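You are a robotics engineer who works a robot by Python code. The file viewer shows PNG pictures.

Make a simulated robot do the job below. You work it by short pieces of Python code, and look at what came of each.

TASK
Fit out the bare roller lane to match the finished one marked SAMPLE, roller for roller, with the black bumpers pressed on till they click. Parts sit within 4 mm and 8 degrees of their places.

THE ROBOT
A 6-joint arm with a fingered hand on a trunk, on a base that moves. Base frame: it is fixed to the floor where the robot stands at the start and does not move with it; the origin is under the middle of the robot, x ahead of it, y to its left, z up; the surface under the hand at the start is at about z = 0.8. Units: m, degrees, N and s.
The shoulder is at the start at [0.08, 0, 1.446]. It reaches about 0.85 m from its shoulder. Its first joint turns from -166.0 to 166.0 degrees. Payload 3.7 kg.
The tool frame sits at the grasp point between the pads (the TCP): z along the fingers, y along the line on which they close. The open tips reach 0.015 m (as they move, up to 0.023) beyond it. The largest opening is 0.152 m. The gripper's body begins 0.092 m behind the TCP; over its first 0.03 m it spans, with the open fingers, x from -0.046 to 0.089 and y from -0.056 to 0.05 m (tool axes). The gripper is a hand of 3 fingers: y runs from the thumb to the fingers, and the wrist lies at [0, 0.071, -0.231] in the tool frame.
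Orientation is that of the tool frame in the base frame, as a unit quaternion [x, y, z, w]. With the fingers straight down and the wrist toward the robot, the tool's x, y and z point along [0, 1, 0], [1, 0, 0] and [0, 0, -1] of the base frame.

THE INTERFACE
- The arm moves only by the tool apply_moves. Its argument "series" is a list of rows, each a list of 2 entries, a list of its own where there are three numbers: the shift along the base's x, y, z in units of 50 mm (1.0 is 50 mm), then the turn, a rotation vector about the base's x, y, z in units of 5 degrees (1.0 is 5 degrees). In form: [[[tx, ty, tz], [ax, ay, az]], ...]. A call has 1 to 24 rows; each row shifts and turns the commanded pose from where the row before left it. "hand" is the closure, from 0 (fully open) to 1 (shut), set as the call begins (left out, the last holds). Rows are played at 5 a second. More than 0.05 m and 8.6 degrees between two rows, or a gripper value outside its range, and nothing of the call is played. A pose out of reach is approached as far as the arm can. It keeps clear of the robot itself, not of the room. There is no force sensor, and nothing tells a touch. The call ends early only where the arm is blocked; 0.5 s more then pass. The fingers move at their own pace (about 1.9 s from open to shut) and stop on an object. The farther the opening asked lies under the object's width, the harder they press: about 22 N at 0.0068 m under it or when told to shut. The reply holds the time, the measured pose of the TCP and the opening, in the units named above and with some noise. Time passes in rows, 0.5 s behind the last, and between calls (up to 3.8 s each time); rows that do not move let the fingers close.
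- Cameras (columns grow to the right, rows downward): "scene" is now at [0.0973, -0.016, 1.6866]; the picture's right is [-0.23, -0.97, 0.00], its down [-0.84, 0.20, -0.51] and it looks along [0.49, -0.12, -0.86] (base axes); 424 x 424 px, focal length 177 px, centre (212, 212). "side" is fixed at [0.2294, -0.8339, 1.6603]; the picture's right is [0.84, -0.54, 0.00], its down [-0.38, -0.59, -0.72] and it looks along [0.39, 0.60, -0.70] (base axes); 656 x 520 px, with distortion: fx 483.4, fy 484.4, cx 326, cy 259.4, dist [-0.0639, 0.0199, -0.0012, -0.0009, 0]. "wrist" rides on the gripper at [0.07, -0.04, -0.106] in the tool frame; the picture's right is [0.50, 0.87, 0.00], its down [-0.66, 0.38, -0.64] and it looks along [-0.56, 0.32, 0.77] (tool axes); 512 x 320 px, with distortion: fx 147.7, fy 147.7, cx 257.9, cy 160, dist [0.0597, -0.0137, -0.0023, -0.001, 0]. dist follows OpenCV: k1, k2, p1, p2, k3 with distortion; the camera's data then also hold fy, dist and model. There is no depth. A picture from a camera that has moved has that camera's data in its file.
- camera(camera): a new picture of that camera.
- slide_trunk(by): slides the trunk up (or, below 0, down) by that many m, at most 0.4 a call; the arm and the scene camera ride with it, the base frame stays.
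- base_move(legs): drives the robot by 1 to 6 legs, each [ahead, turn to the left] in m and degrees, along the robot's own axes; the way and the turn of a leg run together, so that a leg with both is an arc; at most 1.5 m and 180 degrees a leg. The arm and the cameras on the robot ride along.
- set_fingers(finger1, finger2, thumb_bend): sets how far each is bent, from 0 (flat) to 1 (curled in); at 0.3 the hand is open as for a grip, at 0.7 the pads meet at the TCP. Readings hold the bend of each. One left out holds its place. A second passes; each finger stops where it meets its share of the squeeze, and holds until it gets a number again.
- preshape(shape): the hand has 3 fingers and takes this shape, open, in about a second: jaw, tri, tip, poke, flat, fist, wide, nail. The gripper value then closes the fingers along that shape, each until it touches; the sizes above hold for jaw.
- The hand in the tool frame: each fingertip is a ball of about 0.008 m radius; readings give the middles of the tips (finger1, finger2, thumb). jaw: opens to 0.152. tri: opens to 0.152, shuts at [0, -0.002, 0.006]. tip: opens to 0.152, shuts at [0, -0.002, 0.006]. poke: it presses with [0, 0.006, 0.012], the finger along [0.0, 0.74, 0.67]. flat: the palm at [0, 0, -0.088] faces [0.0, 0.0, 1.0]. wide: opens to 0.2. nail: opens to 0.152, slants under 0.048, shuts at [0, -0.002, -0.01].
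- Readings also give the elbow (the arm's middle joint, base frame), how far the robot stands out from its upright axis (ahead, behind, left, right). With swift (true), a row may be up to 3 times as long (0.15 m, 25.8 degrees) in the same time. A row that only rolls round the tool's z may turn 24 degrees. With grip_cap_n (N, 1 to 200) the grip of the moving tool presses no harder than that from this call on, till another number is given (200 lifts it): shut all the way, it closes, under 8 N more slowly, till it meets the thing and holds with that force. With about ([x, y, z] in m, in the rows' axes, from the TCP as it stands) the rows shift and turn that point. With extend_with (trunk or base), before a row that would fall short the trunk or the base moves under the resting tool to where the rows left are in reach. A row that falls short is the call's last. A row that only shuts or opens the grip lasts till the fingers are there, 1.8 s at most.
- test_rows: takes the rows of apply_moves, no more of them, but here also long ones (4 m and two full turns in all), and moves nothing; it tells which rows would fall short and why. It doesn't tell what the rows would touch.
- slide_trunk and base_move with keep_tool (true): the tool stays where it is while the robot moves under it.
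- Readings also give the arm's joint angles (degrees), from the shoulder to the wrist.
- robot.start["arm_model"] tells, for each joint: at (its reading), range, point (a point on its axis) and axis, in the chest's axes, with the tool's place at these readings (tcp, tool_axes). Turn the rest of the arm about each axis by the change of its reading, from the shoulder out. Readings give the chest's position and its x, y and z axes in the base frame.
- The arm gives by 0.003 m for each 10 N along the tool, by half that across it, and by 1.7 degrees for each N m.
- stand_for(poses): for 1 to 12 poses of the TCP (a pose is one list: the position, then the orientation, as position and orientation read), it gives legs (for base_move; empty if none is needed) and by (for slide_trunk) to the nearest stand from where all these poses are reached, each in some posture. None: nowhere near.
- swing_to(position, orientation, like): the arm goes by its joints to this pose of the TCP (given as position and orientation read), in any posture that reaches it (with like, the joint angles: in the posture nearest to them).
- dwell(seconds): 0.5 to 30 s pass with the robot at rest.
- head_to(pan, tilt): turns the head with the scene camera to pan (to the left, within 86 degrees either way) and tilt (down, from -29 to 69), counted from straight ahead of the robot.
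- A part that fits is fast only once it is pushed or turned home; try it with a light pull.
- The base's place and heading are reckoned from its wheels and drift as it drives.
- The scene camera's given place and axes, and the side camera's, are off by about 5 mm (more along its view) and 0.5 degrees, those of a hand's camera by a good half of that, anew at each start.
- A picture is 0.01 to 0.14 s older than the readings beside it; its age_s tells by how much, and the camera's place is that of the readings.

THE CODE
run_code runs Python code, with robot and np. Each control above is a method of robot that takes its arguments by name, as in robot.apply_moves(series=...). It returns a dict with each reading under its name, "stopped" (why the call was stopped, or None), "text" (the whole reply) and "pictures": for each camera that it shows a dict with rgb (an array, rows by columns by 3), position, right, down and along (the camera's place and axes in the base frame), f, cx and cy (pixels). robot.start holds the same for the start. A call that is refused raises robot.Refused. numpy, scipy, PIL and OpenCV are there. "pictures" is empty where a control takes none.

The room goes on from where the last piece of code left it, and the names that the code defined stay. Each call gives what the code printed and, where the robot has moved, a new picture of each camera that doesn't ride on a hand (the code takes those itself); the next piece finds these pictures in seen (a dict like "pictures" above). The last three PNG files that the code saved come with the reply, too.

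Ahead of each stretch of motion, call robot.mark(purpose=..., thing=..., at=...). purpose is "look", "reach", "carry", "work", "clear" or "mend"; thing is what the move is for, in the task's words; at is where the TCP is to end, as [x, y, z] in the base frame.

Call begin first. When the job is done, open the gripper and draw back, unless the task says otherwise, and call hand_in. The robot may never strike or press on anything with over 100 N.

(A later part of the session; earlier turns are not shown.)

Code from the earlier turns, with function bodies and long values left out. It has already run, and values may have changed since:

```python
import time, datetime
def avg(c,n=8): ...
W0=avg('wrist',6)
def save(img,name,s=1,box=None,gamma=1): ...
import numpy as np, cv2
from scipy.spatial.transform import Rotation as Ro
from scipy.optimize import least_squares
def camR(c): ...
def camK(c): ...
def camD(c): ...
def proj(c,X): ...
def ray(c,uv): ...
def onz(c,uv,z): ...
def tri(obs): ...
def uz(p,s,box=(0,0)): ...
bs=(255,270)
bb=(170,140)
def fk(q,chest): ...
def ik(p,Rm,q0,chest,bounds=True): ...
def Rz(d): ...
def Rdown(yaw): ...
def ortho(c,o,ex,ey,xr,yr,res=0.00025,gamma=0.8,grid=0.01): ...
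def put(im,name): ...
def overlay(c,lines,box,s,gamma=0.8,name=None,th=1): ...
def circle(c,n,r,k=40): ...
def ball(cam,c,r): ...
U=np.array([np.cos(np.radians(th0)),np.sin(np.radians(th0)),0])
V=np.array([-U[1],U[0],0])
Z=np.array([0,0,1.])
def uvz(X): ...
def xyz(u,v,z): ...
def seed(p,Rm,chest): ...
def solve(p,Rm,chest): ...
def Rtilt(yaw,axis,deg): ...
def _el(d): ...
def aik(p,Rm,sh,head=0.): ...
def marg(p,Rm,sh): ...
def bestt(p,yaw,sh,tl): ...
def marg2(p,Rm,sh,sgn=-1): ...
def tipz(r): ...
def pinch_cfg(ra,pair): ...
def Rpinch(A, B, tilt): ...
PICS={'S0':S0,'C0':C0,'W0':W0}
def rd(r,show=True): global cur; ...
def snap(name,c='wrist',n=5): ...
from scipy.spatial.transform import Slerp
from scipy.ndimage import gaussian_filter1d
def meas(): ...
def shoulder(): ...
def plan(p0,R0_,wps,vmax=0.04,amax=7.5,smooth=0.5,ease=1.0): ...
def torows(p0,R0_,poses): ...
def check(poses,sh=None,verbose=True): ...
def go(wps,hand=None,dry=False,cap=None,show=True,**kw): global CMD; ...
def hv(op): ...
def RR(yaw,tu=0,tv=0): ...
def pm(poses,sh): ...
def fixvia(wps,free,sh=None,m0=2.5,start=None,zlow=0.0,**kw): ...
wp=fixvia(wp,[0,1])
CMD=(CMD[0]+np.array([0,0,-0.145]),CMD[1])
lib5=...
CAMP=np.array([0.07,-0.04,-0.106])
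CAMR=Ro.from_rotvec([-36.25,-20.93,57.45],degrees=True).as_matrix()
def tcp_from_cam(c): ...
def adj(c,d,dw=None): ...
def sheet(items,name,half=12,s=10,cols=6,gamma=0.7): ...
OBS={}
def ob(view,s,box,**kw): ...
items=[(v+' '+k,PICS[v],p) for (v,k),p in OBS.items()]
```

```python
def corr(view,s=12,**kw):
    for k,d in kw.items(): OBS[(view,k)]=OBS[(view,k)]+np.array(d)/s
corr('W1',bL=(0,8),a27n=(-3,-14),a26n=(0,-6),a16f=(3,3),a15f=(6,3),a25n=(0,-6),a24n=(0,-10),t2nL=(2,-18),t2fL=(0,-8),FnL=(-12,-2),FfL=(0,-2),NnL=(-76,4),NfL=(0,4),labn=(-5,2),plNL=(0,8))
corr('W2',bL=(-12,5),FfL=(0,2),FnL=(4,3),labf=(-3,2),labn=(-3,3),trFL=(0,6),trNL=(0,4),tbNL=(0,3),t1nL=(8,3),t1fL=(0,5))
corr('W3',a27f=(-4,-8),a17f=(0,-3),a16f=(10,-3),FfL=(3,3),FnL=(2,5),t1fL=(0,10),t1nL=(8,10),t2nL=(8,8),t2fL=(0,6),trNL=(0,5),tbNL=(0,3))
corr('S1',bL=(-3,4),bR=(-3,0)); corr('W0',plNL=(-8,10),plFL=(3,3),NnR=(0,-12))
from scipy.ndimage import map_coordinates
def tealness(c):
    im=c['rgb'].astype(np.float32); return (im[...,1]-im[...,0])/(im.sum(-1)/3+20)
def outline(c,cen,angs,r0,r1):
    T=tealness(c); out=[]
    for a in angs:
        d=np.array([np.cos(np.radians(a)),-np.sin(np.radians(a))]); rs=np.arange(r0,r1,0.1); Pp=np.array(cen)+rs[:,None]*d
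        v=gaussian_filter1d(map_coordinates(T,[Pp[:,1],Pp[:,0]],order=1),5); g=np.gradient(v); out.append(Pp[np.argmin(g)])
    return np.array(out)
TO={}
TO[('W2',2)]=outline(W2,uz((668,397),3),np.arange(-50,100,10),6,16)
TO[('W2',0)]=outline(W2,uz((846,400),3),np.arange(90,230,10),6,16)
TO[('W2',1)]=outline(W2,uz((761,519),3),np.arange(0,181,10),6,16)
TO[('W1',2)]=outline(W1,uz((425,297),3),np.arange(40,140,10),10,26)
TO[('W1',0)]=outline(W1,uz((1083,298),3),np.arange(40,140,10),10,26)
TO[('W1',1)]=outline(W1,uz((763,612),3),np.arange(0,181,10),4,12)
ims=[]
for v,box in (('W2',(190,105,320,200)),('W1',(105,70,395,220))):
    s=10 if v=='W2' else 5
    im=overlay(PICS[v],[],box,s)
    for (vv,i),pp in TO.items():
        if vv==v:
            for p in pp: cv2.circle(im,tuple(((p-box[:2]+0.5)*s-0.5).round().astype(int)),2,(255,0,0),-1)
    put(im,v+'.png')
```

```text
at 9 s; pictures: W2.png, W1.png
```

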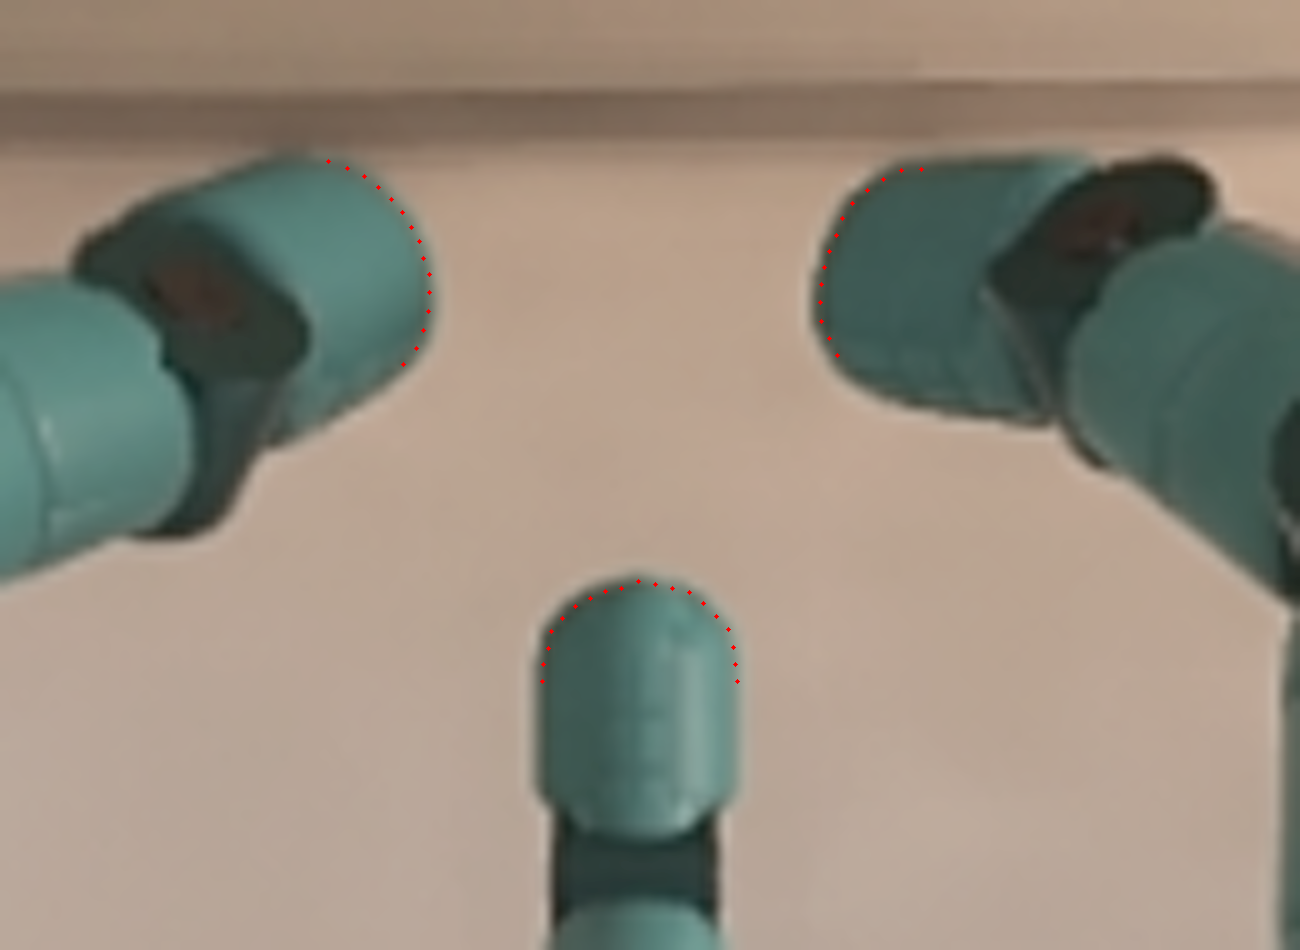

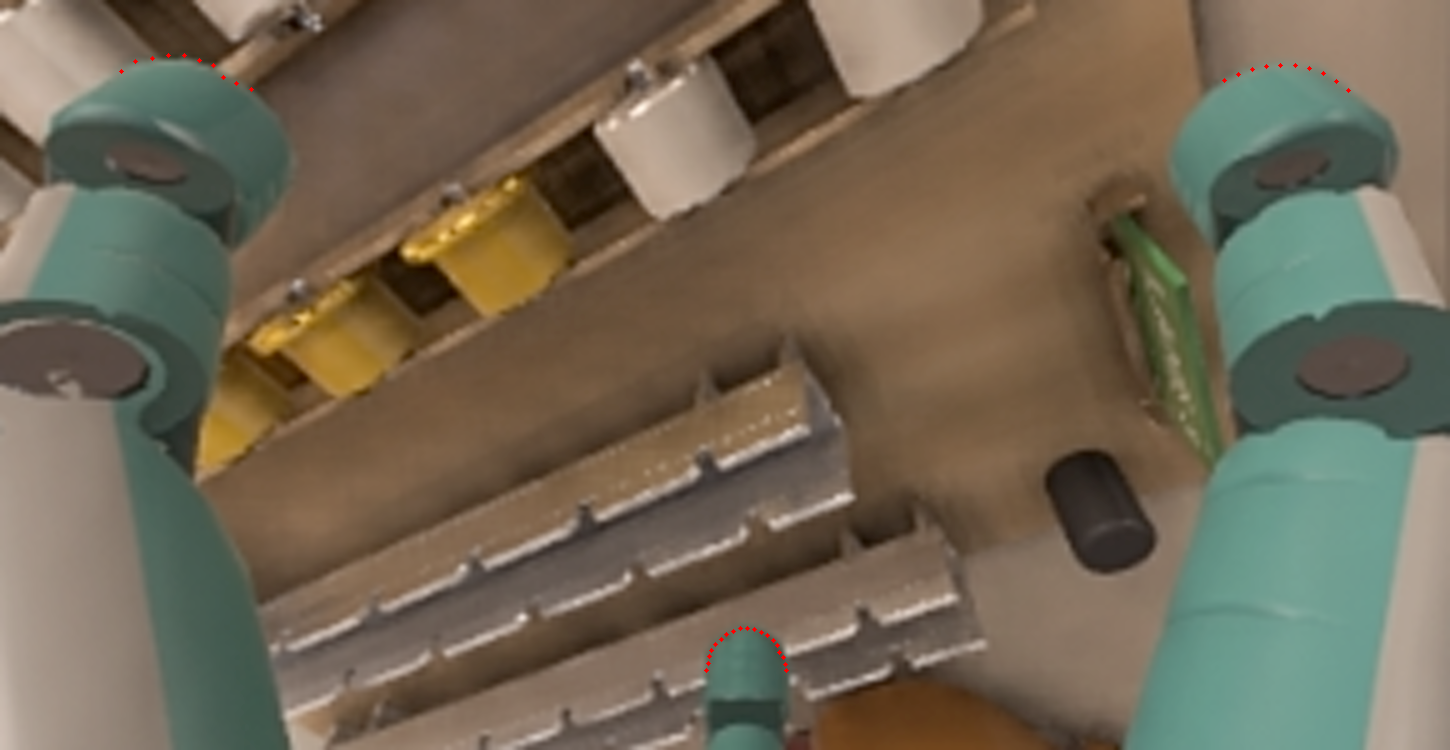

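```python
lib6=r'''
from scipy.sparse import lil_matrix
STAND={'W0':0,'C0':0}
def handpose(c):
    p1,R1=tcp_from_cam(c); p2,R2=c['tcp']
    return (p1+p2)/2, Ro.from_rotvec(0.4*Ro.from_matrix(R2@R1.T).as_rotvec()).as_matrix()@R1
def wcam(c,he,dp=np.zeros(6),dw=None):
    p,R_=c['hp'] if 'hp' in c else handpose(c)
    p=p+dp[:3]; R_=Ro.from_rotvec(dp[3:]).as_matrix()@R_
    q=dict(c); q['position']=p+R_@CAMP; q['right'],q['down'],q['along']=(R_@CAMR).T; q['hand']=(p,R_)
    return adj(q,he,dw)
def toolcam(he):
    q=dict(W0); q['position']=CAMP.copy(); q['right'],q['down'],q['along']=CAMR.T
    return adj(q,he)
def BA(OBS,ref=1,verbose=True,tipw=1.0,extra=None):
    views=sorted({v for v,k in OBS}); wv=[v for v in views if v[0]=='W']; cv_=[v for v in views if v[0]=='C']
    for v in wv:
        if 'hp' not in PICS[v]: PICS[v]['hp']=handpose(PICS[v])
    names=sorted({k for v,k in OBS}); names=[k for k in names if sum(1 for v,kk in OBS if kk==k)>=2]
    stands=sorted({STAND.get(v,1) for v in wv+cv_}-{ref})
    X0=np.array([tri([(PICS[v],p) for (v,kk),p in OBS.items() if kk==k])[0] for k in names])
    idx={}; n=0
    for key,m in [('he',6),('S',6),('rho',1)]+[(('st',s),3) for s in stands]+[(v,6) for v in wv+cv_]+[('X',3*len(names))]:
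        idx[key]=slice(n,n+m); n+=m
    x0=np.zeros(n); x0[idx['X']]=X0.ravel(); x0[idx['rho']]=0.01
    per={v:([names.index(k) for (vv,k) in OBS if vv==v and k in names],np.array([p for (vv,k),p in OBS.items() if vv==v and k in names])) for v in views}
    tc0=toolcam(np.zeros(6))
    trays={key:ray(tc0,pp)@CAMR for key,pp in TO.items()}
    def cams(x):
        C={}
        for v in views:
            s=STAND.get(v,1); dw=x[idx[('st',s)]] if (s!=ref and v[0]!='S') else None
            if v[0]=='W': C[v]=wcam(PICS[v],x[idx['he']],x[idx[v]],dw)
            elif v[0]=='C': C[v]=adj(PICS[v],x[idx[v]],dw)
            else: C[v]=adj(PICS[v],x[idx['S']])
        return C
    def f(x):
        C=cams(x); X=x[idx['X']].reshape(-1,3); r=[]
        for v in views:
            if len(per[v][0]): r.append(np.nan_to_num(proj(C[v],X[per[v][0]])-per[v][1],nan=50).ravel()/0.45)
        tc=toolcam(x[idx['he']]); Rc=camR(tc)
        for (v,i),d in trays.items():
            dd=d@Rc; w=np.array(PICS[v]['tips'][i])-tc['position']
            r.append(tipw*(np.linalg.norm(np.cross(dd,w),axis=1)-x[idx['rho']])/0.0025)
        r.append(x[idx['he']]/np.r_[[0.004]*3,[0.006]*3]); r.append(x[idx['S']]/np.r_[[0.008]*3,[0.012]*3])
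        for s in stands: r.append(x[idx[('st',s)]]/[0.005,0.005,0.01])
        for v in wv: r.append(x[idx[v]]/np.r_[[0.0006]*3,[0.0015]*3])
        for v in cv_: r.append(x[idx[v]]/np.r_[[0.007]*3,[0.01]*3])
        if extra: r.append(extra(dict(zip(names,X))))
        return np.concatenate(r)
    s=least_squares(f,x0,loss='soft_l1',f_scale=2.0,x_scale=0.001,max_nfev=30)
    x=s.x; C=cams(x); X=dict(zip(names,x[idx['X']].reshape(-1,3)))
    cov=np.linalg.inv(s.jac.T@s.jac); sd=np.sqrt(np.diag(cov))
    sc=np.r_[[1000]*3,[57.3]*3]
    if verbose:
        print('he',(x[idx['he']]*sc).round(2),'+-',(sd[idx['he']]*sc).round(2),'rho',x[idx['rho']]); print('side',(x[idx['S']]*sc).round(2))
        for s_ in stands: print('stand',s_,x[idx[('st',s_)]]*[1000,1000,57.3])
        for v in views:
            if not len(per[v][0]): continue
            e=proj(C[v],np.array(list(X.values()))[per[v][0]])-per[v][1]; en=np.linalg.norm(e,axis=1)
            print(v,'rms %.2f'%np.sqrt((en**2).mean()),(x[idx[v]]*sc).round(2) if v in idx else '',[(names[i],ee.round(1)) for i,ee,m in zip(per[v][0],e,en) if m>1.2])
    return dict(he=x[idx['he']].copy(),S=x[idx['S']].copy(),C=C,X=X,sd=dict(zip(names,sd[idx['X']].reshape(-1,3))),st={s_:x[idx[('st',s_)]] for s_ in stands})
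'''
open('lib6.py','w').write(lib6); exec(lib6)
t=time.time(); B=BA(OBS); print(time.time()-t)
for k,X in B['X'].items(): print(k,(uvz(X)*1000).round(1),(B['sd'][k]*1000).round(1))
B2=BA(OBS,tipw=0.01)
```

```text
he [3.   0.84 4.12 0.3  0.57 0.18] +- [0.72 0.88 0.92 0.2  0.22 0.18] rho [0.0096]
side [ 3.35 -0.77  4.88  0.2  -0.19 -0.24]
stand 0 [1.6996 7.7439 0.4908]
C3 rms 0.60 [-1.41 -1.36  1.19 -0.05 -0.14  0.49] [('NnL', array([-0.8, -1.1]))]
S1 rms 0.37  []
W0 rms 0.16 [ 0.02  0.09  0.3  -0.01  0.    0.01] []
W1 rms 0.40 [ 0.07  0.62 -0.63  0.03 -0.02 -0.01] []
W2 rms 0.53 [ 0.22 -0.33  0.26 -0.01  0.01  0.03] [('a16f', array([-0.4, -1.3]))]
W3 rms 0.28 [-0.37 -0.35  0.03 -0.01 -0.01 -0.01] []
6.677512884140015
FfL [743.8 345.1 863. ] [1.1 0.7 1.8]
FfR [752.7   6.5 860.9] [2.3 2.2 2. ]
FnL [714.7 344.5 861.9] [0.9 0.7 1.8]
FnR [723.3   7.2 859.1] [2.1 2.2 2. ]
NfL [652.8 331.5 863.3] [1.2 0.9 1.8]
NfR [660.3  -6.7 859.5] [1.9 2.2 1.9]
NnL [622.9 330.9 863.4] [1.1 0.9 1.9]
NnR [628.7  -6.8 861.8] [1.8 2.1 1.8]
a16f [487.8 332.4 833.7] [0.8 0.8 1.8]
a17f [485.8 391.  832.9] [2.1 1.3 2.7]
a26f [562.6 334.2 834.7] [1.7 0.7 3.3]
a27f [560.7 392.5 833.3] [1.7 1.4 3.5]
bL [734.4 397.5 846.1] [1.1 0.8 1.9]
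bR [601.4  59.4 844.3] [1.6 1.9 2. ]
labf [707.3 433.4 857.6] [1.2 1.4 2.9]
labn [629.1 430.1 859.3] [0.8 0.7 1.8]
p1 [ 583.7 -482.1  881.3] [3.4 4.  3.7]
p2 [ 674.4 -479.2  881.4] [3.6 3.9 3.7]
plFL [723.  -83.4 796.5] [4.2 4.3 4.5]
plFR [ 728.3 -499.9  804. ] [3.9 4.  4.4]
plNL [522.5 -84.7 800.4] [1.9 2.4 1.9]
plNR [ 532.  -503.9  801.5] [3.4 4.1 4.2]
t1fL [482.3 416.4 838.9] [1.2 1.1 1.9]
t1nL [453.5 414.6 841.7] [1.3 1.1 1.8]
t2fL [559.2 416.6 841.3] [0.6 0.6 1.6]
t2nL [529.4 415.7 842. ] [0.6 0.6 1.6]
tbNL [404.5 509.6 801.5] [3.3 3.1 3.7]
trNL [429.9 453.3 810.4] [1.3 1.3 2. ]
trNR [439.6 -19.9 805.2] [1.7 2.3 1.8]
he [3.62 0.72 1.54 0.05 0.42 0.2 ] +- [1.09 2.61 2.6  0.21 0.24 0.22] rho [0.0095]
side [ 0.83 -2.36  2.48  0.16 -0.11 -0.17]
stand 0 [0.8177 6.2763 0.4553]
C3 rms 0.60 [-1.34 -1.55 -1.73 -0.04 -0.1   0.57] [('NnL', array([-0.8, -1.1]))]
S1 rms 0.37  []
W0 rms 0.16 [ 0.01  0.08  0.28 -0.01  0.    0.01] []
W1 rms 0.37 [ 0.04 -0.08 -0.9   0.01 -0.02 -0.02] []
W2 rms 0.53 [ 0.12 -0.28  0.38 -0.01  0.02  0.03] [('a16f', array([-0.4, -1.4]))]
W3 rms 0.28 [-0.19  0.26  0.07  0.   -0.01 -0.01] []
at 9 s; pictures: none, as the robot has not moved
```

```python
HE=B['he']; SIDE=B['S']
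def wc(c): 
    if 'hp' not in c: c['hp']=handpose(c)
    return wcam(c,HE)
def sc(c): return adj(c,SIDE)
def boxl(c,ax,h):
    "edges of a box: centre c, axes ax (3 rows), half sizes h"
    ax=np.array(ax); L=[]
    for i in range(3):
        j,k=(i+1)%3,(i+2)%3
        for a in (-1,1):
            for b in (-1,1):
                o=c+a*h[j]*ax[j]+b*h[k]*ax[k]; L.append(np.array([o+t*h[i]*ax[i] for t in np.linspace(-1,1,9)]))
    return L
def axes(deg): return np.array([Rz(deg)@U,Rz(deg)@V,Z])
Rlab=RR(141.7,6); pcl=np.array([-0.003,0.0018,0.006])
tgt=xyz(0.6682,0.4315,0.846)-Rlab@pcl
r=go([(tgt+[0,0,0.02],Rlab),(tgt,Rlab)],vmax=0.02)
snap('W4'); snap('S4','side',4)
Lb=boxl(xyz(0.6682,0.4315,0.8335),axes(1.3),(0.04,0.0015,0.025))
overlay(wc(W4),Lb,(170,70,340,210),8,name='a.png',gamma=0.7)
overlay(sc(S4),Lb,(220,120,310,195),12,name='b.png',gamma=0.7)
```

```text
rows 4 q4 min 43 q6 min -84 max -75 q7 -113..-107 maxstep 4 elbow z 1.10
stopped None | t 10.2 pos [0.7279 0.3142 0.8499] uvz [0.6676 0.4277 0.8499] open 0.0382 bend [0.6, 0.6, 0.6]
  q [-6.3, 49.2, 0.0, 43.9, -33.0, -75.3, -107.4] chest [0.1176, 0.0398, 1.302] base [0.1197, 0.0401, 22.1] tips [[0.0248, 0.014, 0.0065], [-0.0243, 0.0141, 0.006], [-0.0001, -0.0286, 0.0059]]
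   err mm [-0.8  0.3 -1.7] deg [0.11 0.07 0.05]
W4 cam in tool [ 0.0702 -0.0385 -0.1074] [-36.226  -20.8539  57.482 ]
at 10 s; pictures: scene, side, a.png, b.png
```

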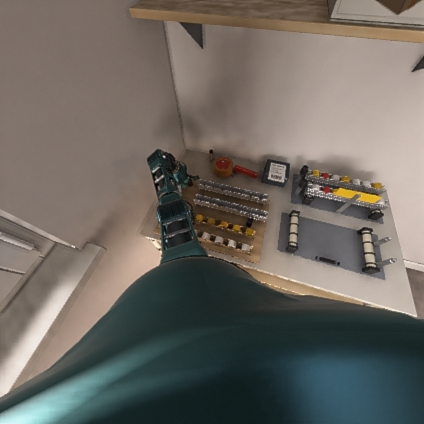

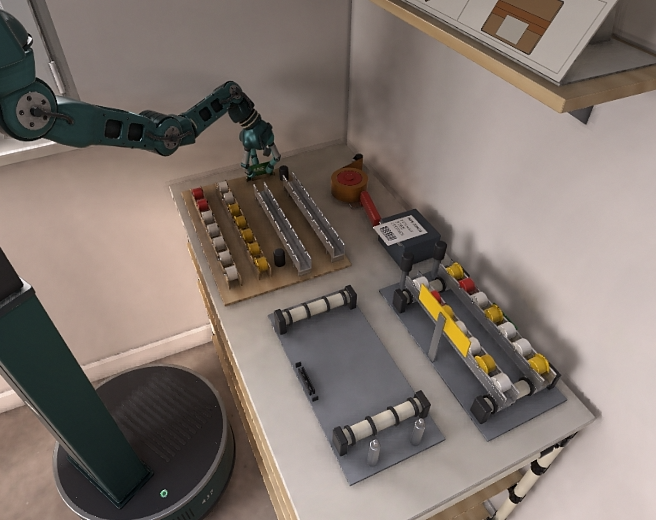

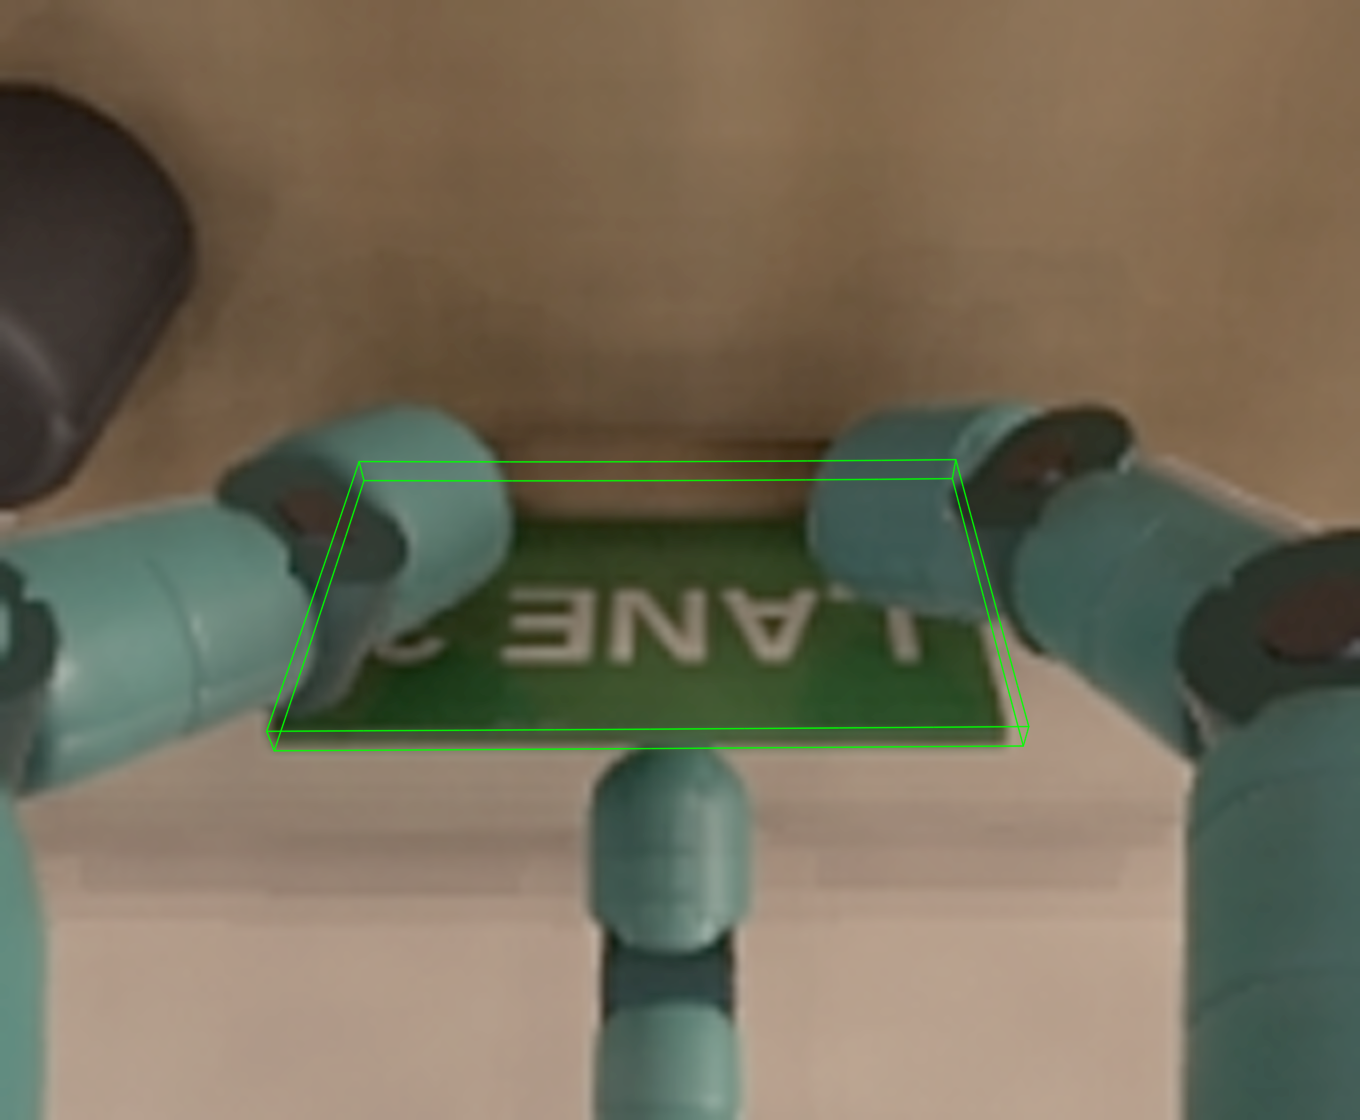

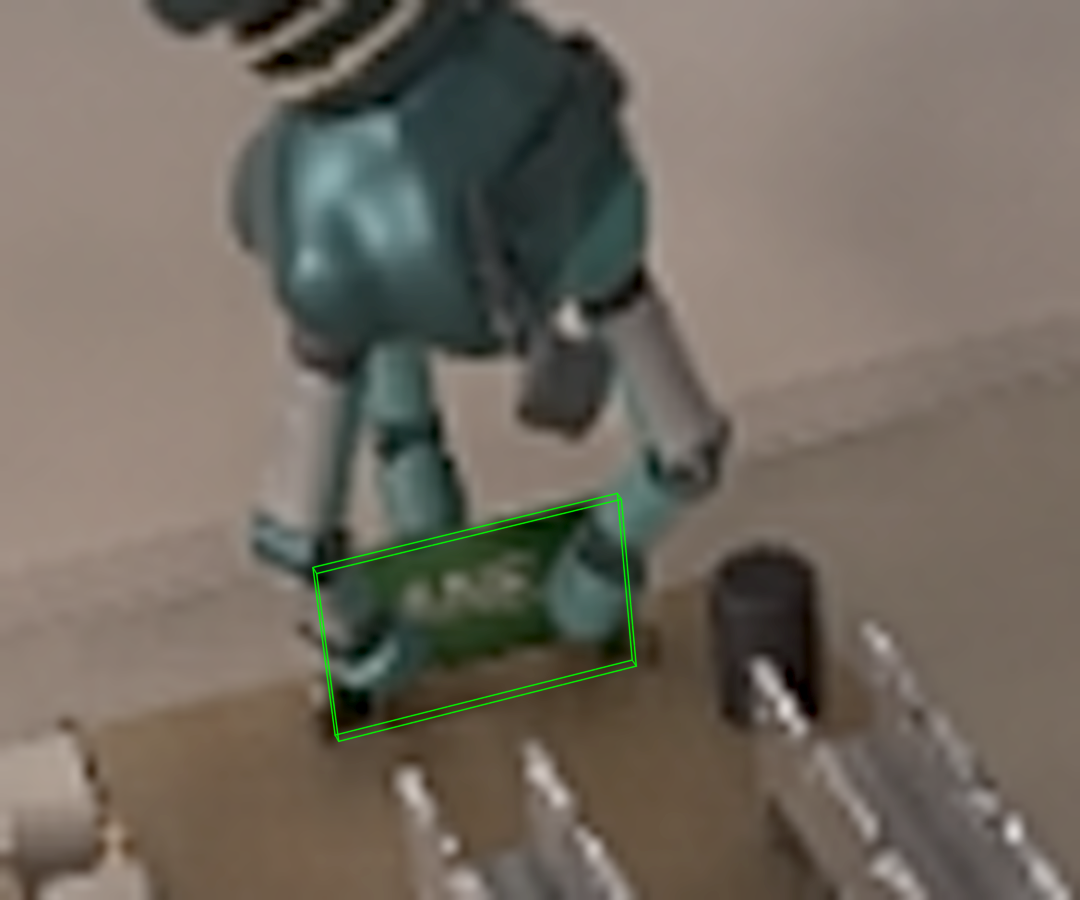

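```python
def grip(hand,cap=None,n=1):
    a=dict(series=[[[0,0,0],[0,0,0]]]*n,hand=hand)
    if cap is not None: a['grip_cap_n']=cap
    return rd(robot.apply_moves(**a))
r=grip(1.0,12)
snap('W5'); snap('S5','side',4)
overlay(wc(W5),Lb,(170,70,340,210),8,name='a.png',gamma=0.7)
```

```text
stopped None | t 11.9 pos [0.7279 0.3139 0.85  ] uvz [0.6676 0.4274 0.85  ] open 0.0001 bend [0.7, 0.68, 0.7]
  q [-6.3, 49.1, 0.0, 44.0, -33.0, -75.3, -107.5] chest [0.1176, 0.0397, 1.302] base [0.1197, 0.0401, 22.1] tips [[0.0069, 0.0043, 0.0062], [-0.0094, 0.0061, 0.0066], [0.0002, -0.0081, 0.0056]]
W5 cam in tool [ 0.0704 -0.0383 -0.1073] [-36.2219 -21.0403  57.305 ]
at 12 s; pictures: scene, side, a.png
```

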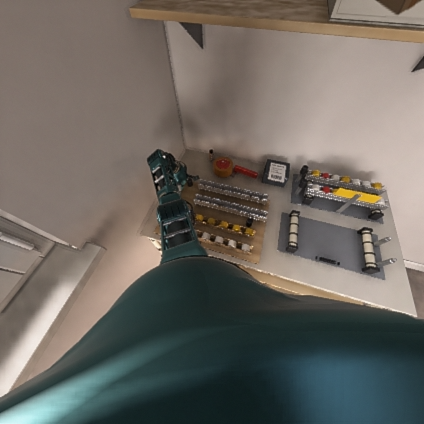

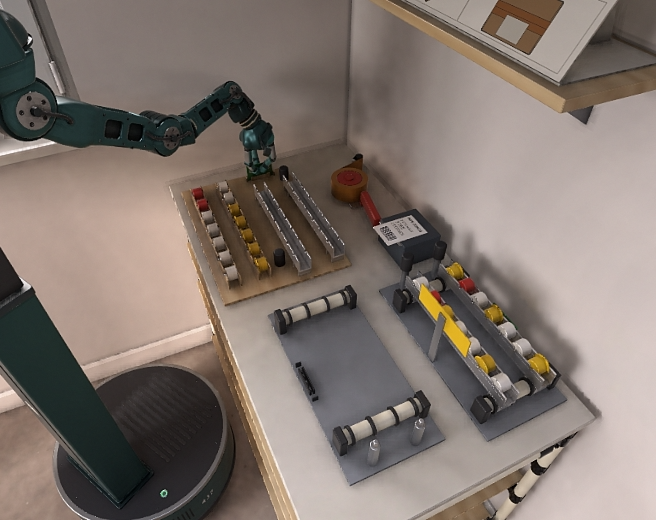

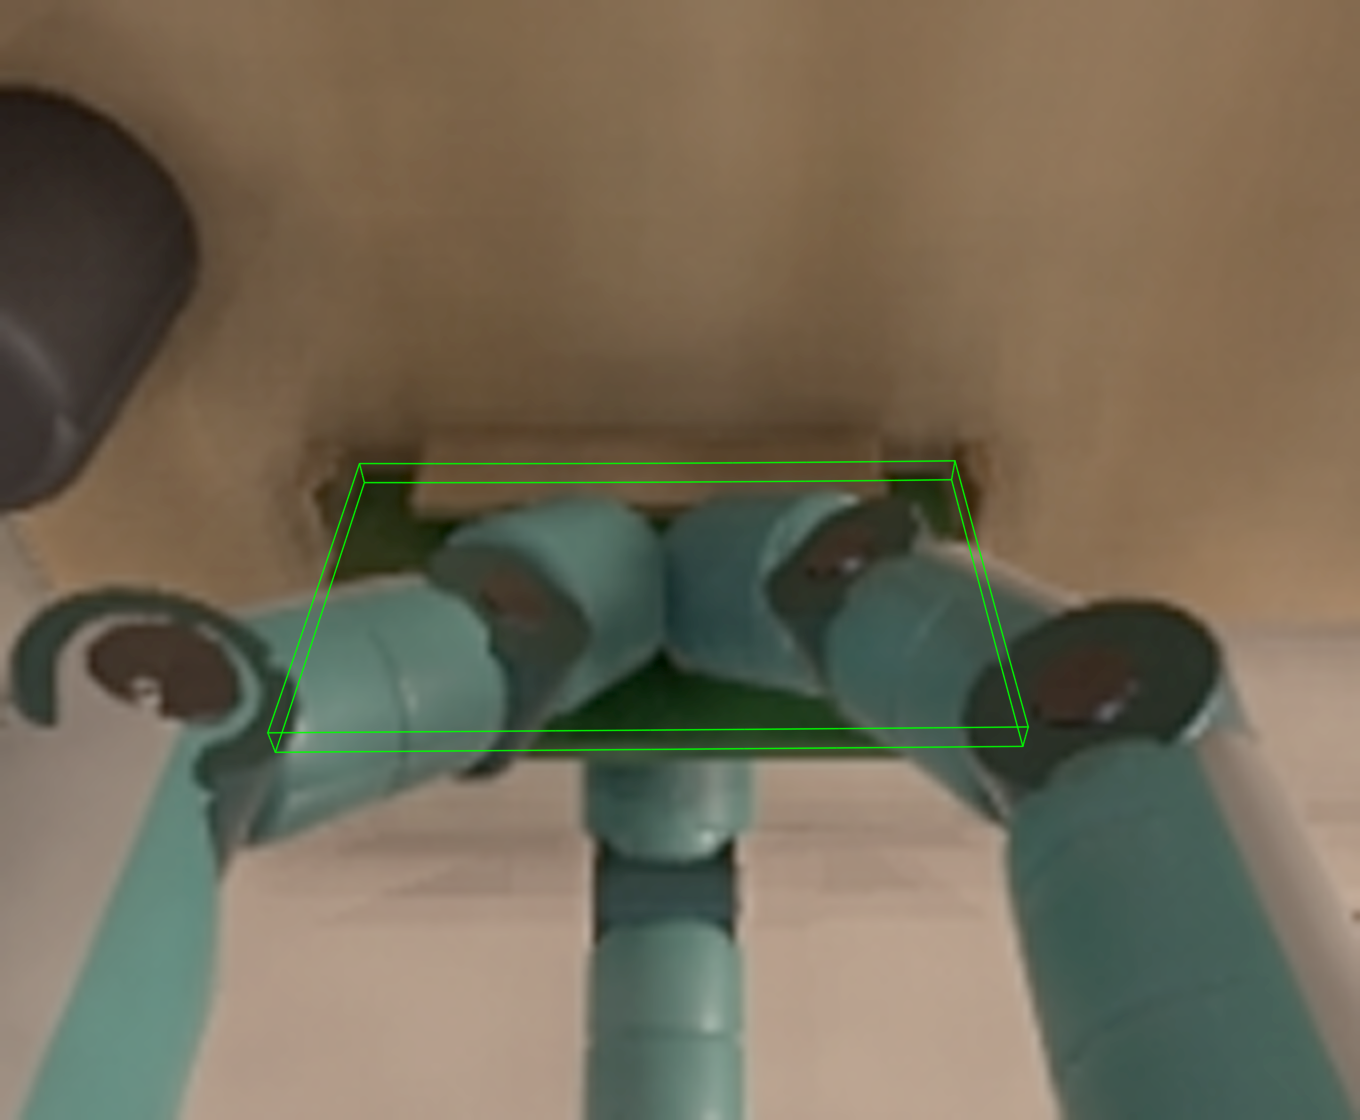

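```python
robot.mark(purpose='carry',thing='green lane label',at=list(xyz(0.541,-0.292,0.845)))
r=go([(CMD[0]+[0,0,0.055],CMD[1])],vmax=0.018)
snap('W6'); snap('S6','side',6)
save(W6['rgb'],'a.png',8,(170,70,340,210),0.7)
save(S6['rgb'],'b.png',12,(220,110,310,195),0.7)
```

```text
rows 5 q4 min 45 q6 min -85 max -76 q7 -114..-108 maxstep 3 elbow z 1.11
stopped None | t 13.3 pos [0.7261 0.3148 0.9039] uvz [0.6657 0.428  0.9039] open 0.0005 bend [0.71, 0.68, 0.7]
  q [-6.4, 49.1, 0.0, 55.9, -31.9, -85.3, -113.9] chest [0.1175, 0.0398, 1.302] base [0.1197, 0.0401, 22.1] tips [[0.0056, 0.0045, 0.0052], [-0.0094, 0.0061, 0.0066], [-0.0004, -0.0068, 0.0061]]
   err mm [-2.6  0.6 -2.7] deg [ 0.07  0.18 -0.05]
W6 cam in tool [ 0.0715 -0.0399 -0.1088] [-36.1624 -21.0035  57.4528]
at 13 s; pictures: scene, side, a.png, b.png
```

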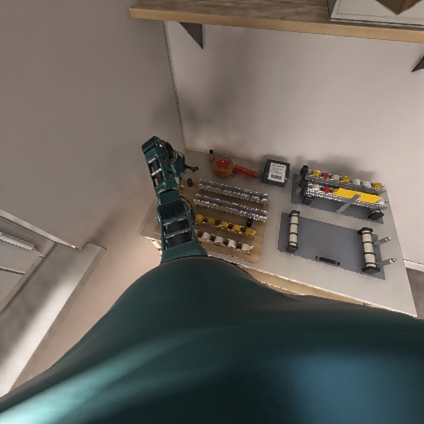

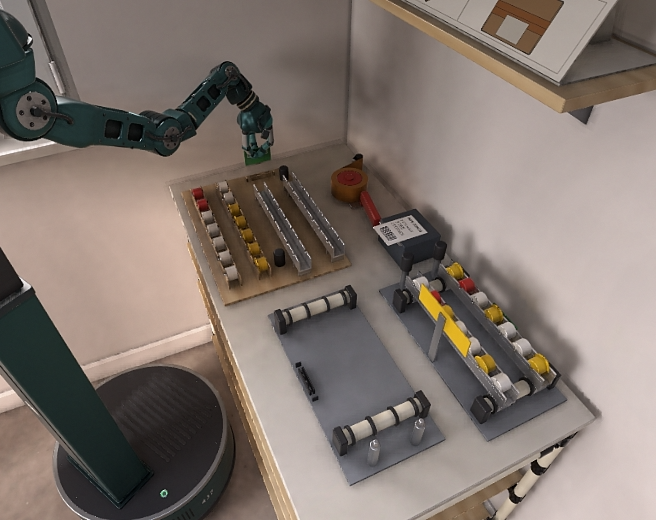

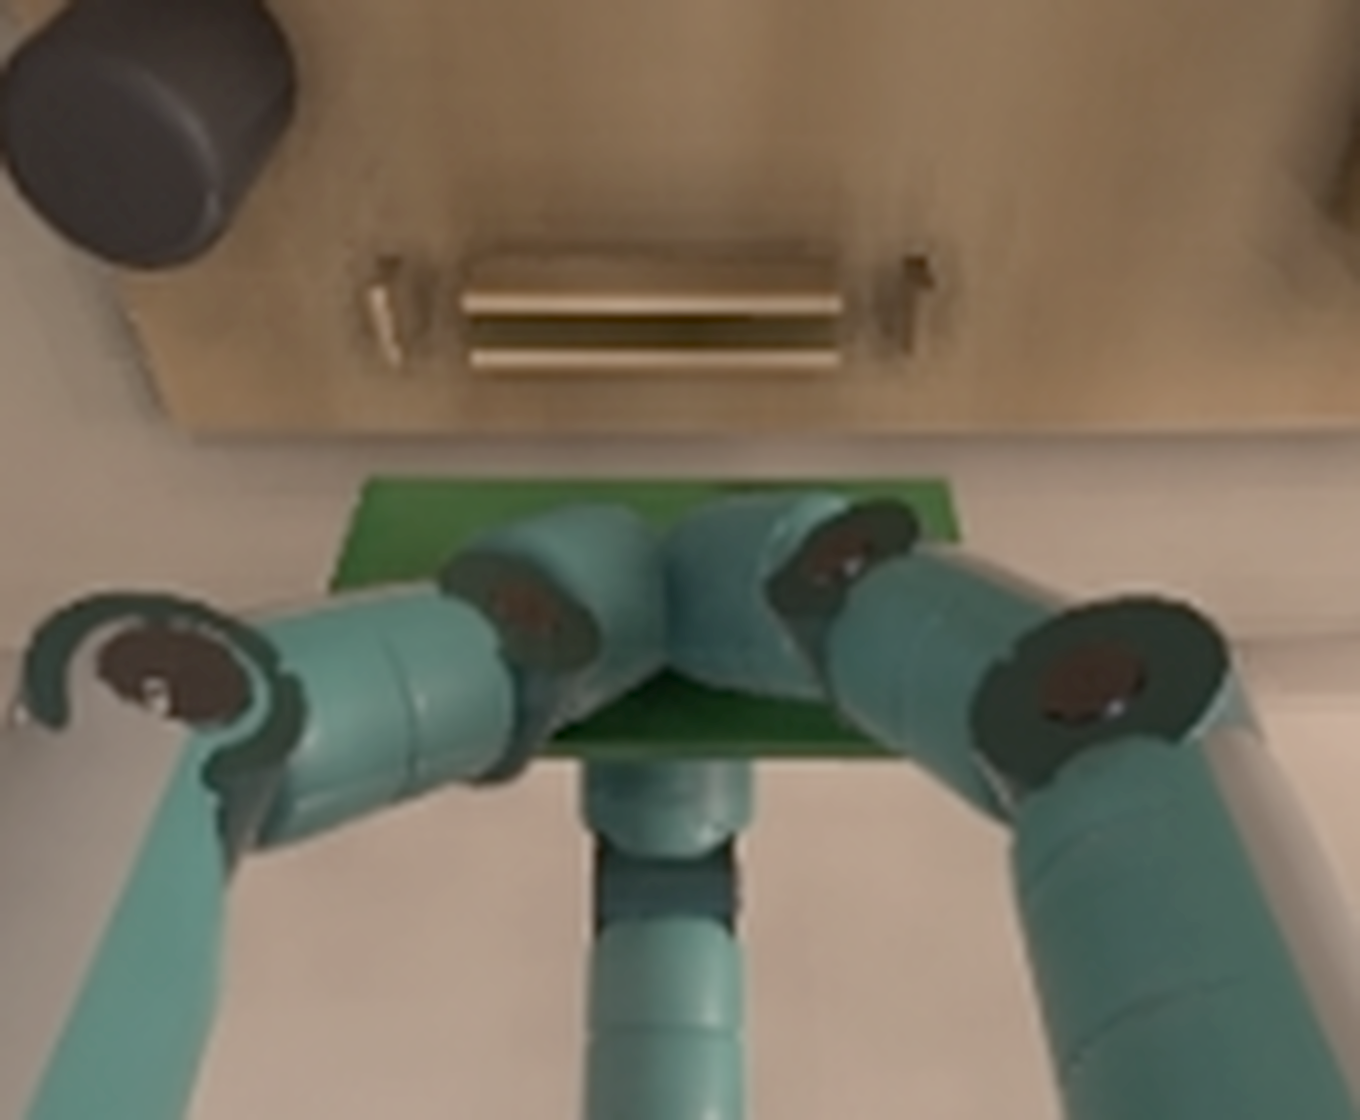

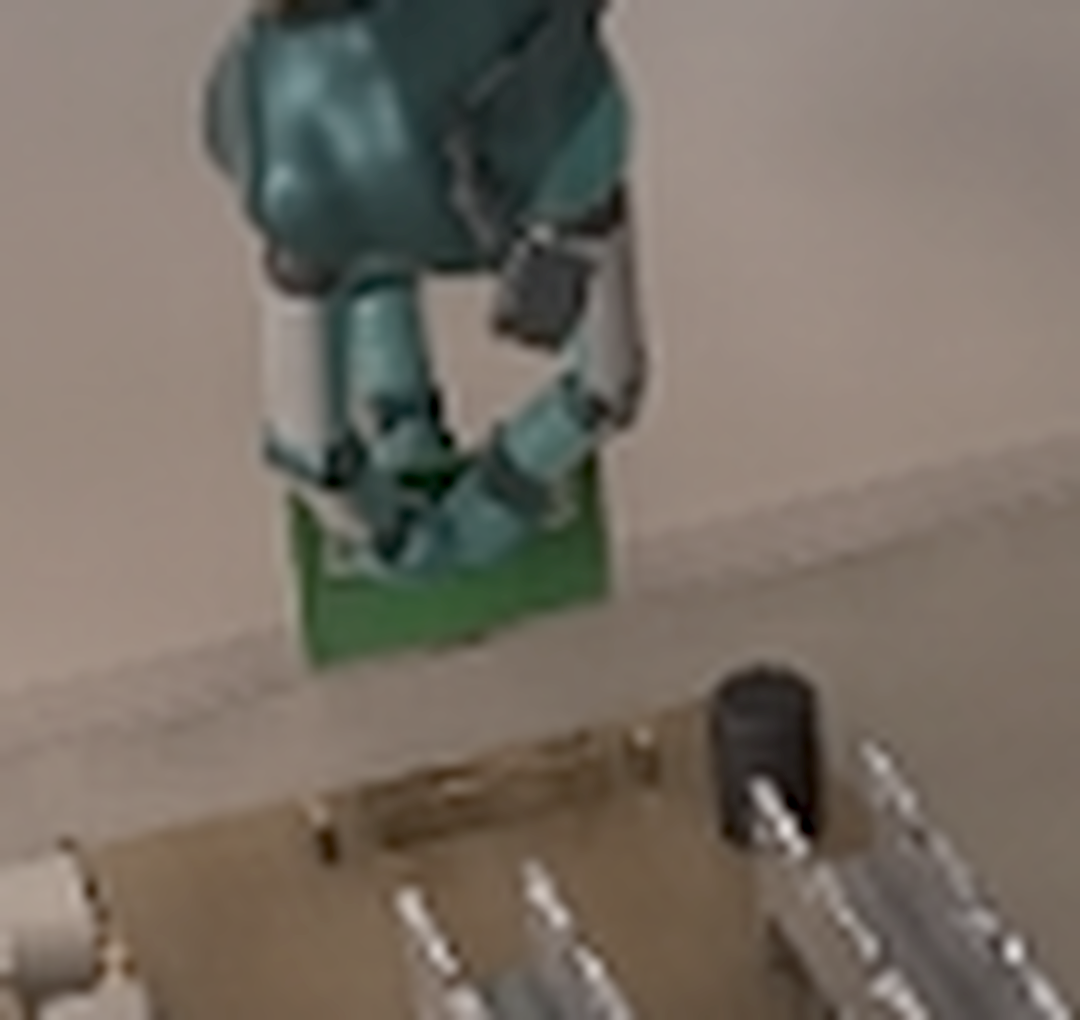

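```python
th0=-8.0
U=np.array([np.cos(np.radians(th0)),np.sin(np.radians(th0)),0]); V=np.array([-U[1],U[0],0])
for k,X in B['X'].items(): print(k,(uvz(X)*1000).round(1))
Sc=sc(S1)
for nm,p,z in [('stopL',(293,236),0.809),('stopR',(566,784),0.809),('w1R',(489,722),0.803),('w2R',(545,700),0.803)]:
    print(nm,(uvz(onz(Sc,uz(p,16,(280,350)),z))*1000).round(1))
def fit_label(c,bl,br,topy,box=(170,70),s=8,extra=[]):
    cw=wc(c); hp,hR=cw['hand']
    # label frame in tool: e along the length, n normal (toward finger2), h up
    n0=np.array([-0.866,0.5,0]); e0=np.array([0.5,0.866,0]); 
    def frame(x):
        Rr=Ro.from_rotvec(x[3:6]).as_matrix(); return n0*x[0]+e0*x[1]+np.array([0,0,x[2]]),Rr@e0,Rr@n0,Rr@np.array([0,0,-1.])
    def f(x):
        o,e,n,h=frame(x); Lh,H=x[6],x[7]
        W=lambda P:proj(cw,hp+hR@P)
        r=list((W(o-e*Lh-n*0.00125)-uz(bl,s,box))/0.3)+list((W(o+e*Lh-n*0.00125)-uz(br,s,box))/0.3)
        r.append((W(o+h*H+n*0.00125)[1]-uz((0,topy),s,box)[1])/0.3)
        g=np.array([0,0,0.006])+n0*0.0037
        r.append((g-o)@n/0.0005); r.append((Lh-0.039)/0.0005); r.append((H-0.05)/0.0015); r+=list(x[3:6]/0.1)
        r.append((e@n0)/0.02)
        return np.array(r)
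    s_=least_squares(f,[0,0,0.044,0,0,0,0.039,0.05],x_scale=0.001); print(s_.x,s_.fun.round(1))
    return frame(s_.x)
o,e,n,h=fit_label(W6,(372,478),(946,479),758)
hp,hR=wc(W6)['hand']; print('bottom centre',uvz(hp+hR@o),'e',uvz(hR@e),'n',uvz(hR@n),'h',uvz(hR@h))
LAB=(o,e,n,h)
Lb=boxl(hp+hR@(o+h*0.025),[hR@e,hR@n,hR@h],(0.039,0.00125,0.025))
overlay(sc(S6),Lb,(220,110,310,195),12,name='b.png',gamma=0.7)
```

```text
FfL [751.5 328.1 863. ]
FfR [752.7 -10.6 860.9]
FnL [722.4 328.2 861.9]
FnR [723.3  -9.2 859.1]
NfL [660.2 316.6 863.3]
NfR [660.  -21.7 859.5]
NnL [630.2 316.7 863.4]
NnR [628.4 -21.1 861.8]
a16f [495.2 321.2 833.7]
a17f [494.5 379.9 832.9]
a26f [570.  321.4 834.7]
a27f [569.5 379.7 833.3]
bL [743.2 380.7 846.1]
bR [602.6  45.7 844.3]
labf [716.9 417.3 857.6]
labn [638.7 415.7 859.3]
p1 [ 572.6 -495.2  881.3]
p2 [ 663.3 -494.4  881.4]
plFL [720.9 -99.8 796.5]
plFR [ 716.8 -516.2  804. ]
plNL [520.5 -96.6 800.4]
plNR [ 520.4 -515.8  801.5]
t1fL [491.6 405.3 838.9]
t1nL [462.8 404.2 841.7]
t2fL [568.5 403.8 841.3]
t2nL [538.7 403.6 842. ]
tbNL [415.9 500.3 801.5]
trNL [440.1 443.5 810.4]
trNR [439.  -29.9 805.2]
stopL [ 530.3 -253.4  809. ]
stopR [ 530.8 -340.4  809. ]
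w1R [ 526.8 -325.4  803. ]
w2R [ 534.3 -325.5  803. ]
[ 0.0013 -0.0013  0.0416  0.0307  0.0608 -0.0007  0.0388  0.0506] [-0.1  0.   0.1  0.  -0.1 -0.1 -0.4  0.4  0.3  0.6 -0.  -0. ]
bottom centre [0.6762 0.4177 0.864 ] e [-1.      0.0056  0.0042] n [0.0058 0.9993 0.0371] h [ 0.004  -0.0371  0.9993]
at 13 s; pictures: b.png
```

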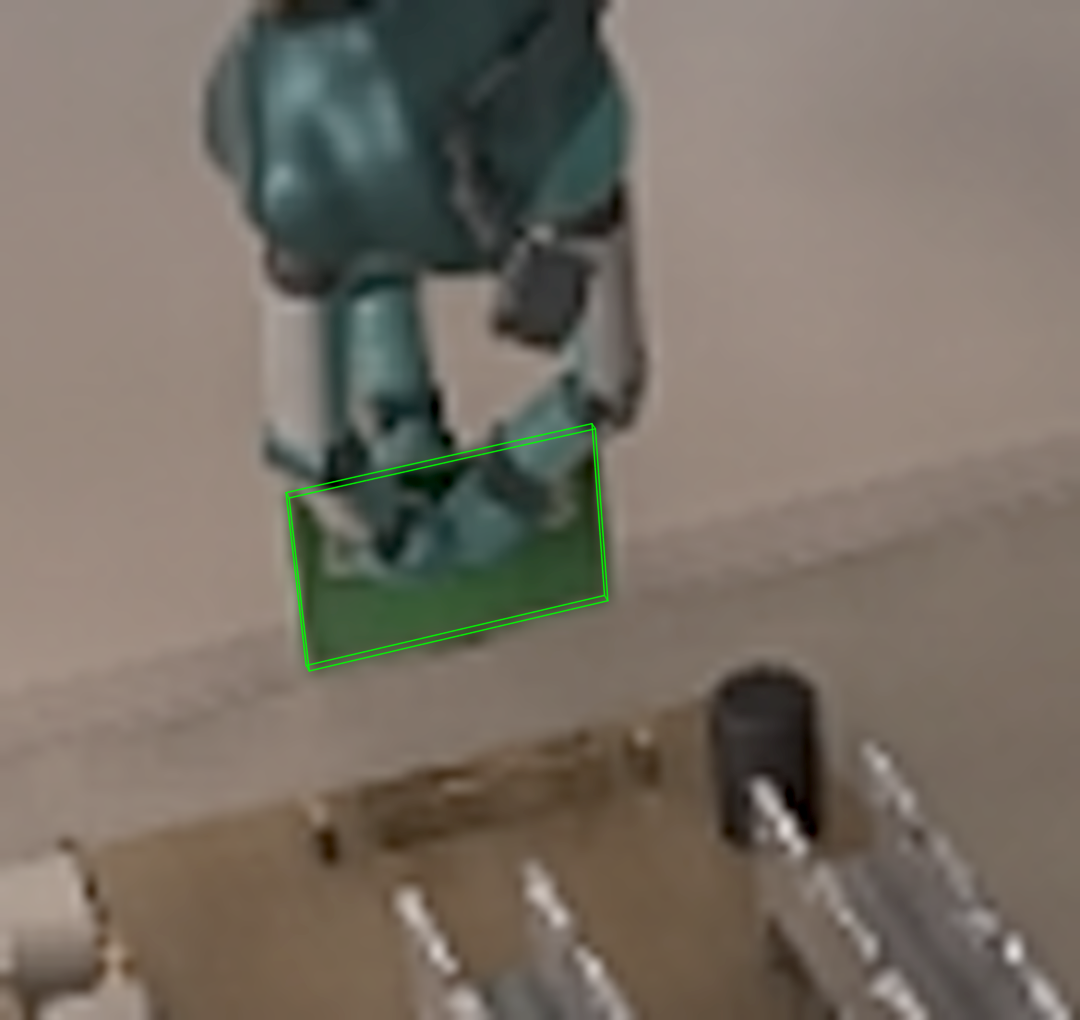

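```python
Rpl=np.c_[V,U,Z]@np.c_[e,n,h].T
print(np.degrees(np.arctan2(Rpl[1,1],Rpl[0,1])),uvz(Rpl[:,2]))
def mid(Ra,Rb,t): return Slerp([0,1],Ro.from_matrix([Ra,Rb]))(t).as_matrix()
hov=xyz(0.5305,-0.297,0.835)-Rpl@o
wp=[(xyz(0.675,0.39,0.935),CMD[1]),(xyz(0.64,0.12,0.945),mid(CMD[1],Rpl,0.3)),(xyz(0.57,-0.16,0.935),mid(CMD[1],Rpl,0.75)),(hov+xyz(0,0.012,0.035),Rpl),(hov,Rpl,0.6)]
wp=fixvia(wp,[1,2],vmax=0.045)
ps=go(wp,dry=True,vmax=0.045)
print(np.array([uvz(p+R_@o) for p,R_ in ps]).round(3).T)
```

```text
52.01131585699672 [ 0.0679 -0.0038 -0.9977]
   via shift [0. 0. 0. 0. 0. 0. 0. 0. 0. 0.] margins [19. 20. 16. 12. 10.  8.  7.  5.  5.  4.  4.  5.  5.  7.  8. 10. 12. 17. 19.]
   rows 19 q4 min 62 q6 min -111 max -89 q7 -131..-109 maxstep 11 elbow z 1.02
every row is in reach
fingertips at the last pose, as now bent (base frame): [[0.477, -0.359, 0.87], [0.491, -0.367, 0.869], [0.475, -0.372, 0.869]]
[[ 0.677  0.673  0.667  0.662  0.657  0.651  0.646  0.638  0.628  0.617  0.607  0.596  0.585  0.574  0.561  0.546  0.534  0.531  0.53 ]
 [ 0.402  0.364  0.321  0.277  0.233  0.189  0.145  0.101  0.058  0.015 -0.028 -0.072 -0.115 -0.158 -0.2   -0.241 -0.276 -0.293 -0.297]
 [ 0.881  0.894  0.897  0.898  0.9    0.901  0.903  0.903  0.901  0.9    0.898  0.897  0.895  0.892  0.886  0.878  0.868  0.847  0.835]]
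at 13 s; pictures: scene, side
```

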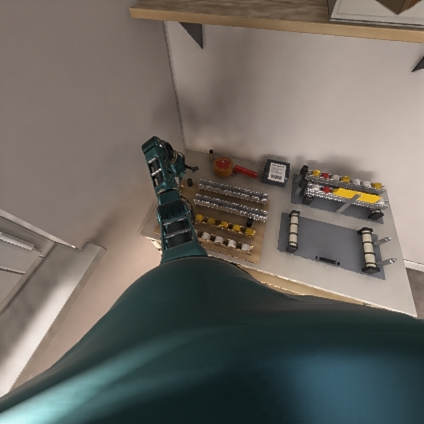

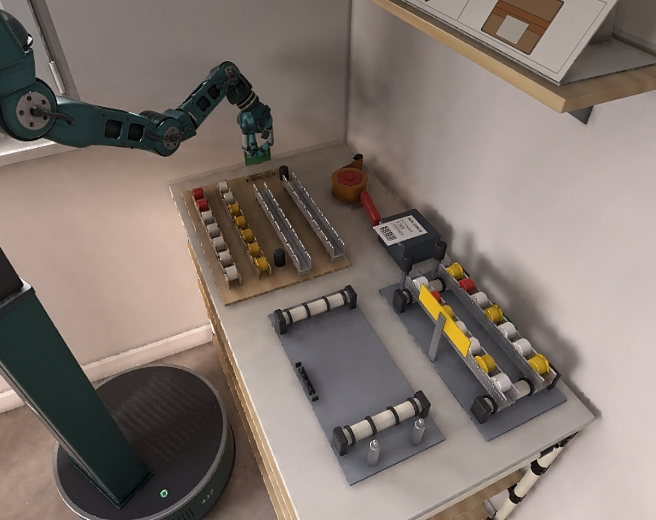

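```python
r=go(wp[:-2]+[(hov+xyz(0,0.0,0.04),Rpl)],vmax=0.045)
snap('W7'); snap('S7','side',6)
save(W7['rgb'],'a.png',3,None,0.7)
save(S7['rgb'],'b.png',7,(240,250,440,440),0.7)
```

```text
rows 18 q4 min 62 q6 min -111 max -89 q7 -131..-114 maxstep 11 elbow z 1.02
stopped None | t 17.4 pos [ 0.4796 -0.3675  0.9182] uvz [ 0.5261 -0.2972  0.9182] open 0.0004 bend [0.71, 0.68, 0.7]
  q [72.8, 39.8, 0.0, 77.9, -37.3, -101.9, -114.1] chest [0.1175, 0.0396, 1.302] base [0.1197, 0.0401, 22.1] tips [[0.0056, 0.0045, 0.0052], [-0.0089, 0.0051, 0.0063], [-0.0004, -0.0068, 0.0061]]
   err mm [-0.3 -1.6  1.8] deg [-0.01 -0.15  0.09]
W7 cam in tool [ 0.0721 -0.0401 -0.1077] [-36.3702 -20.9623  57.4744]
at 17 s; pictures: scene, side, a.png, b.png
```

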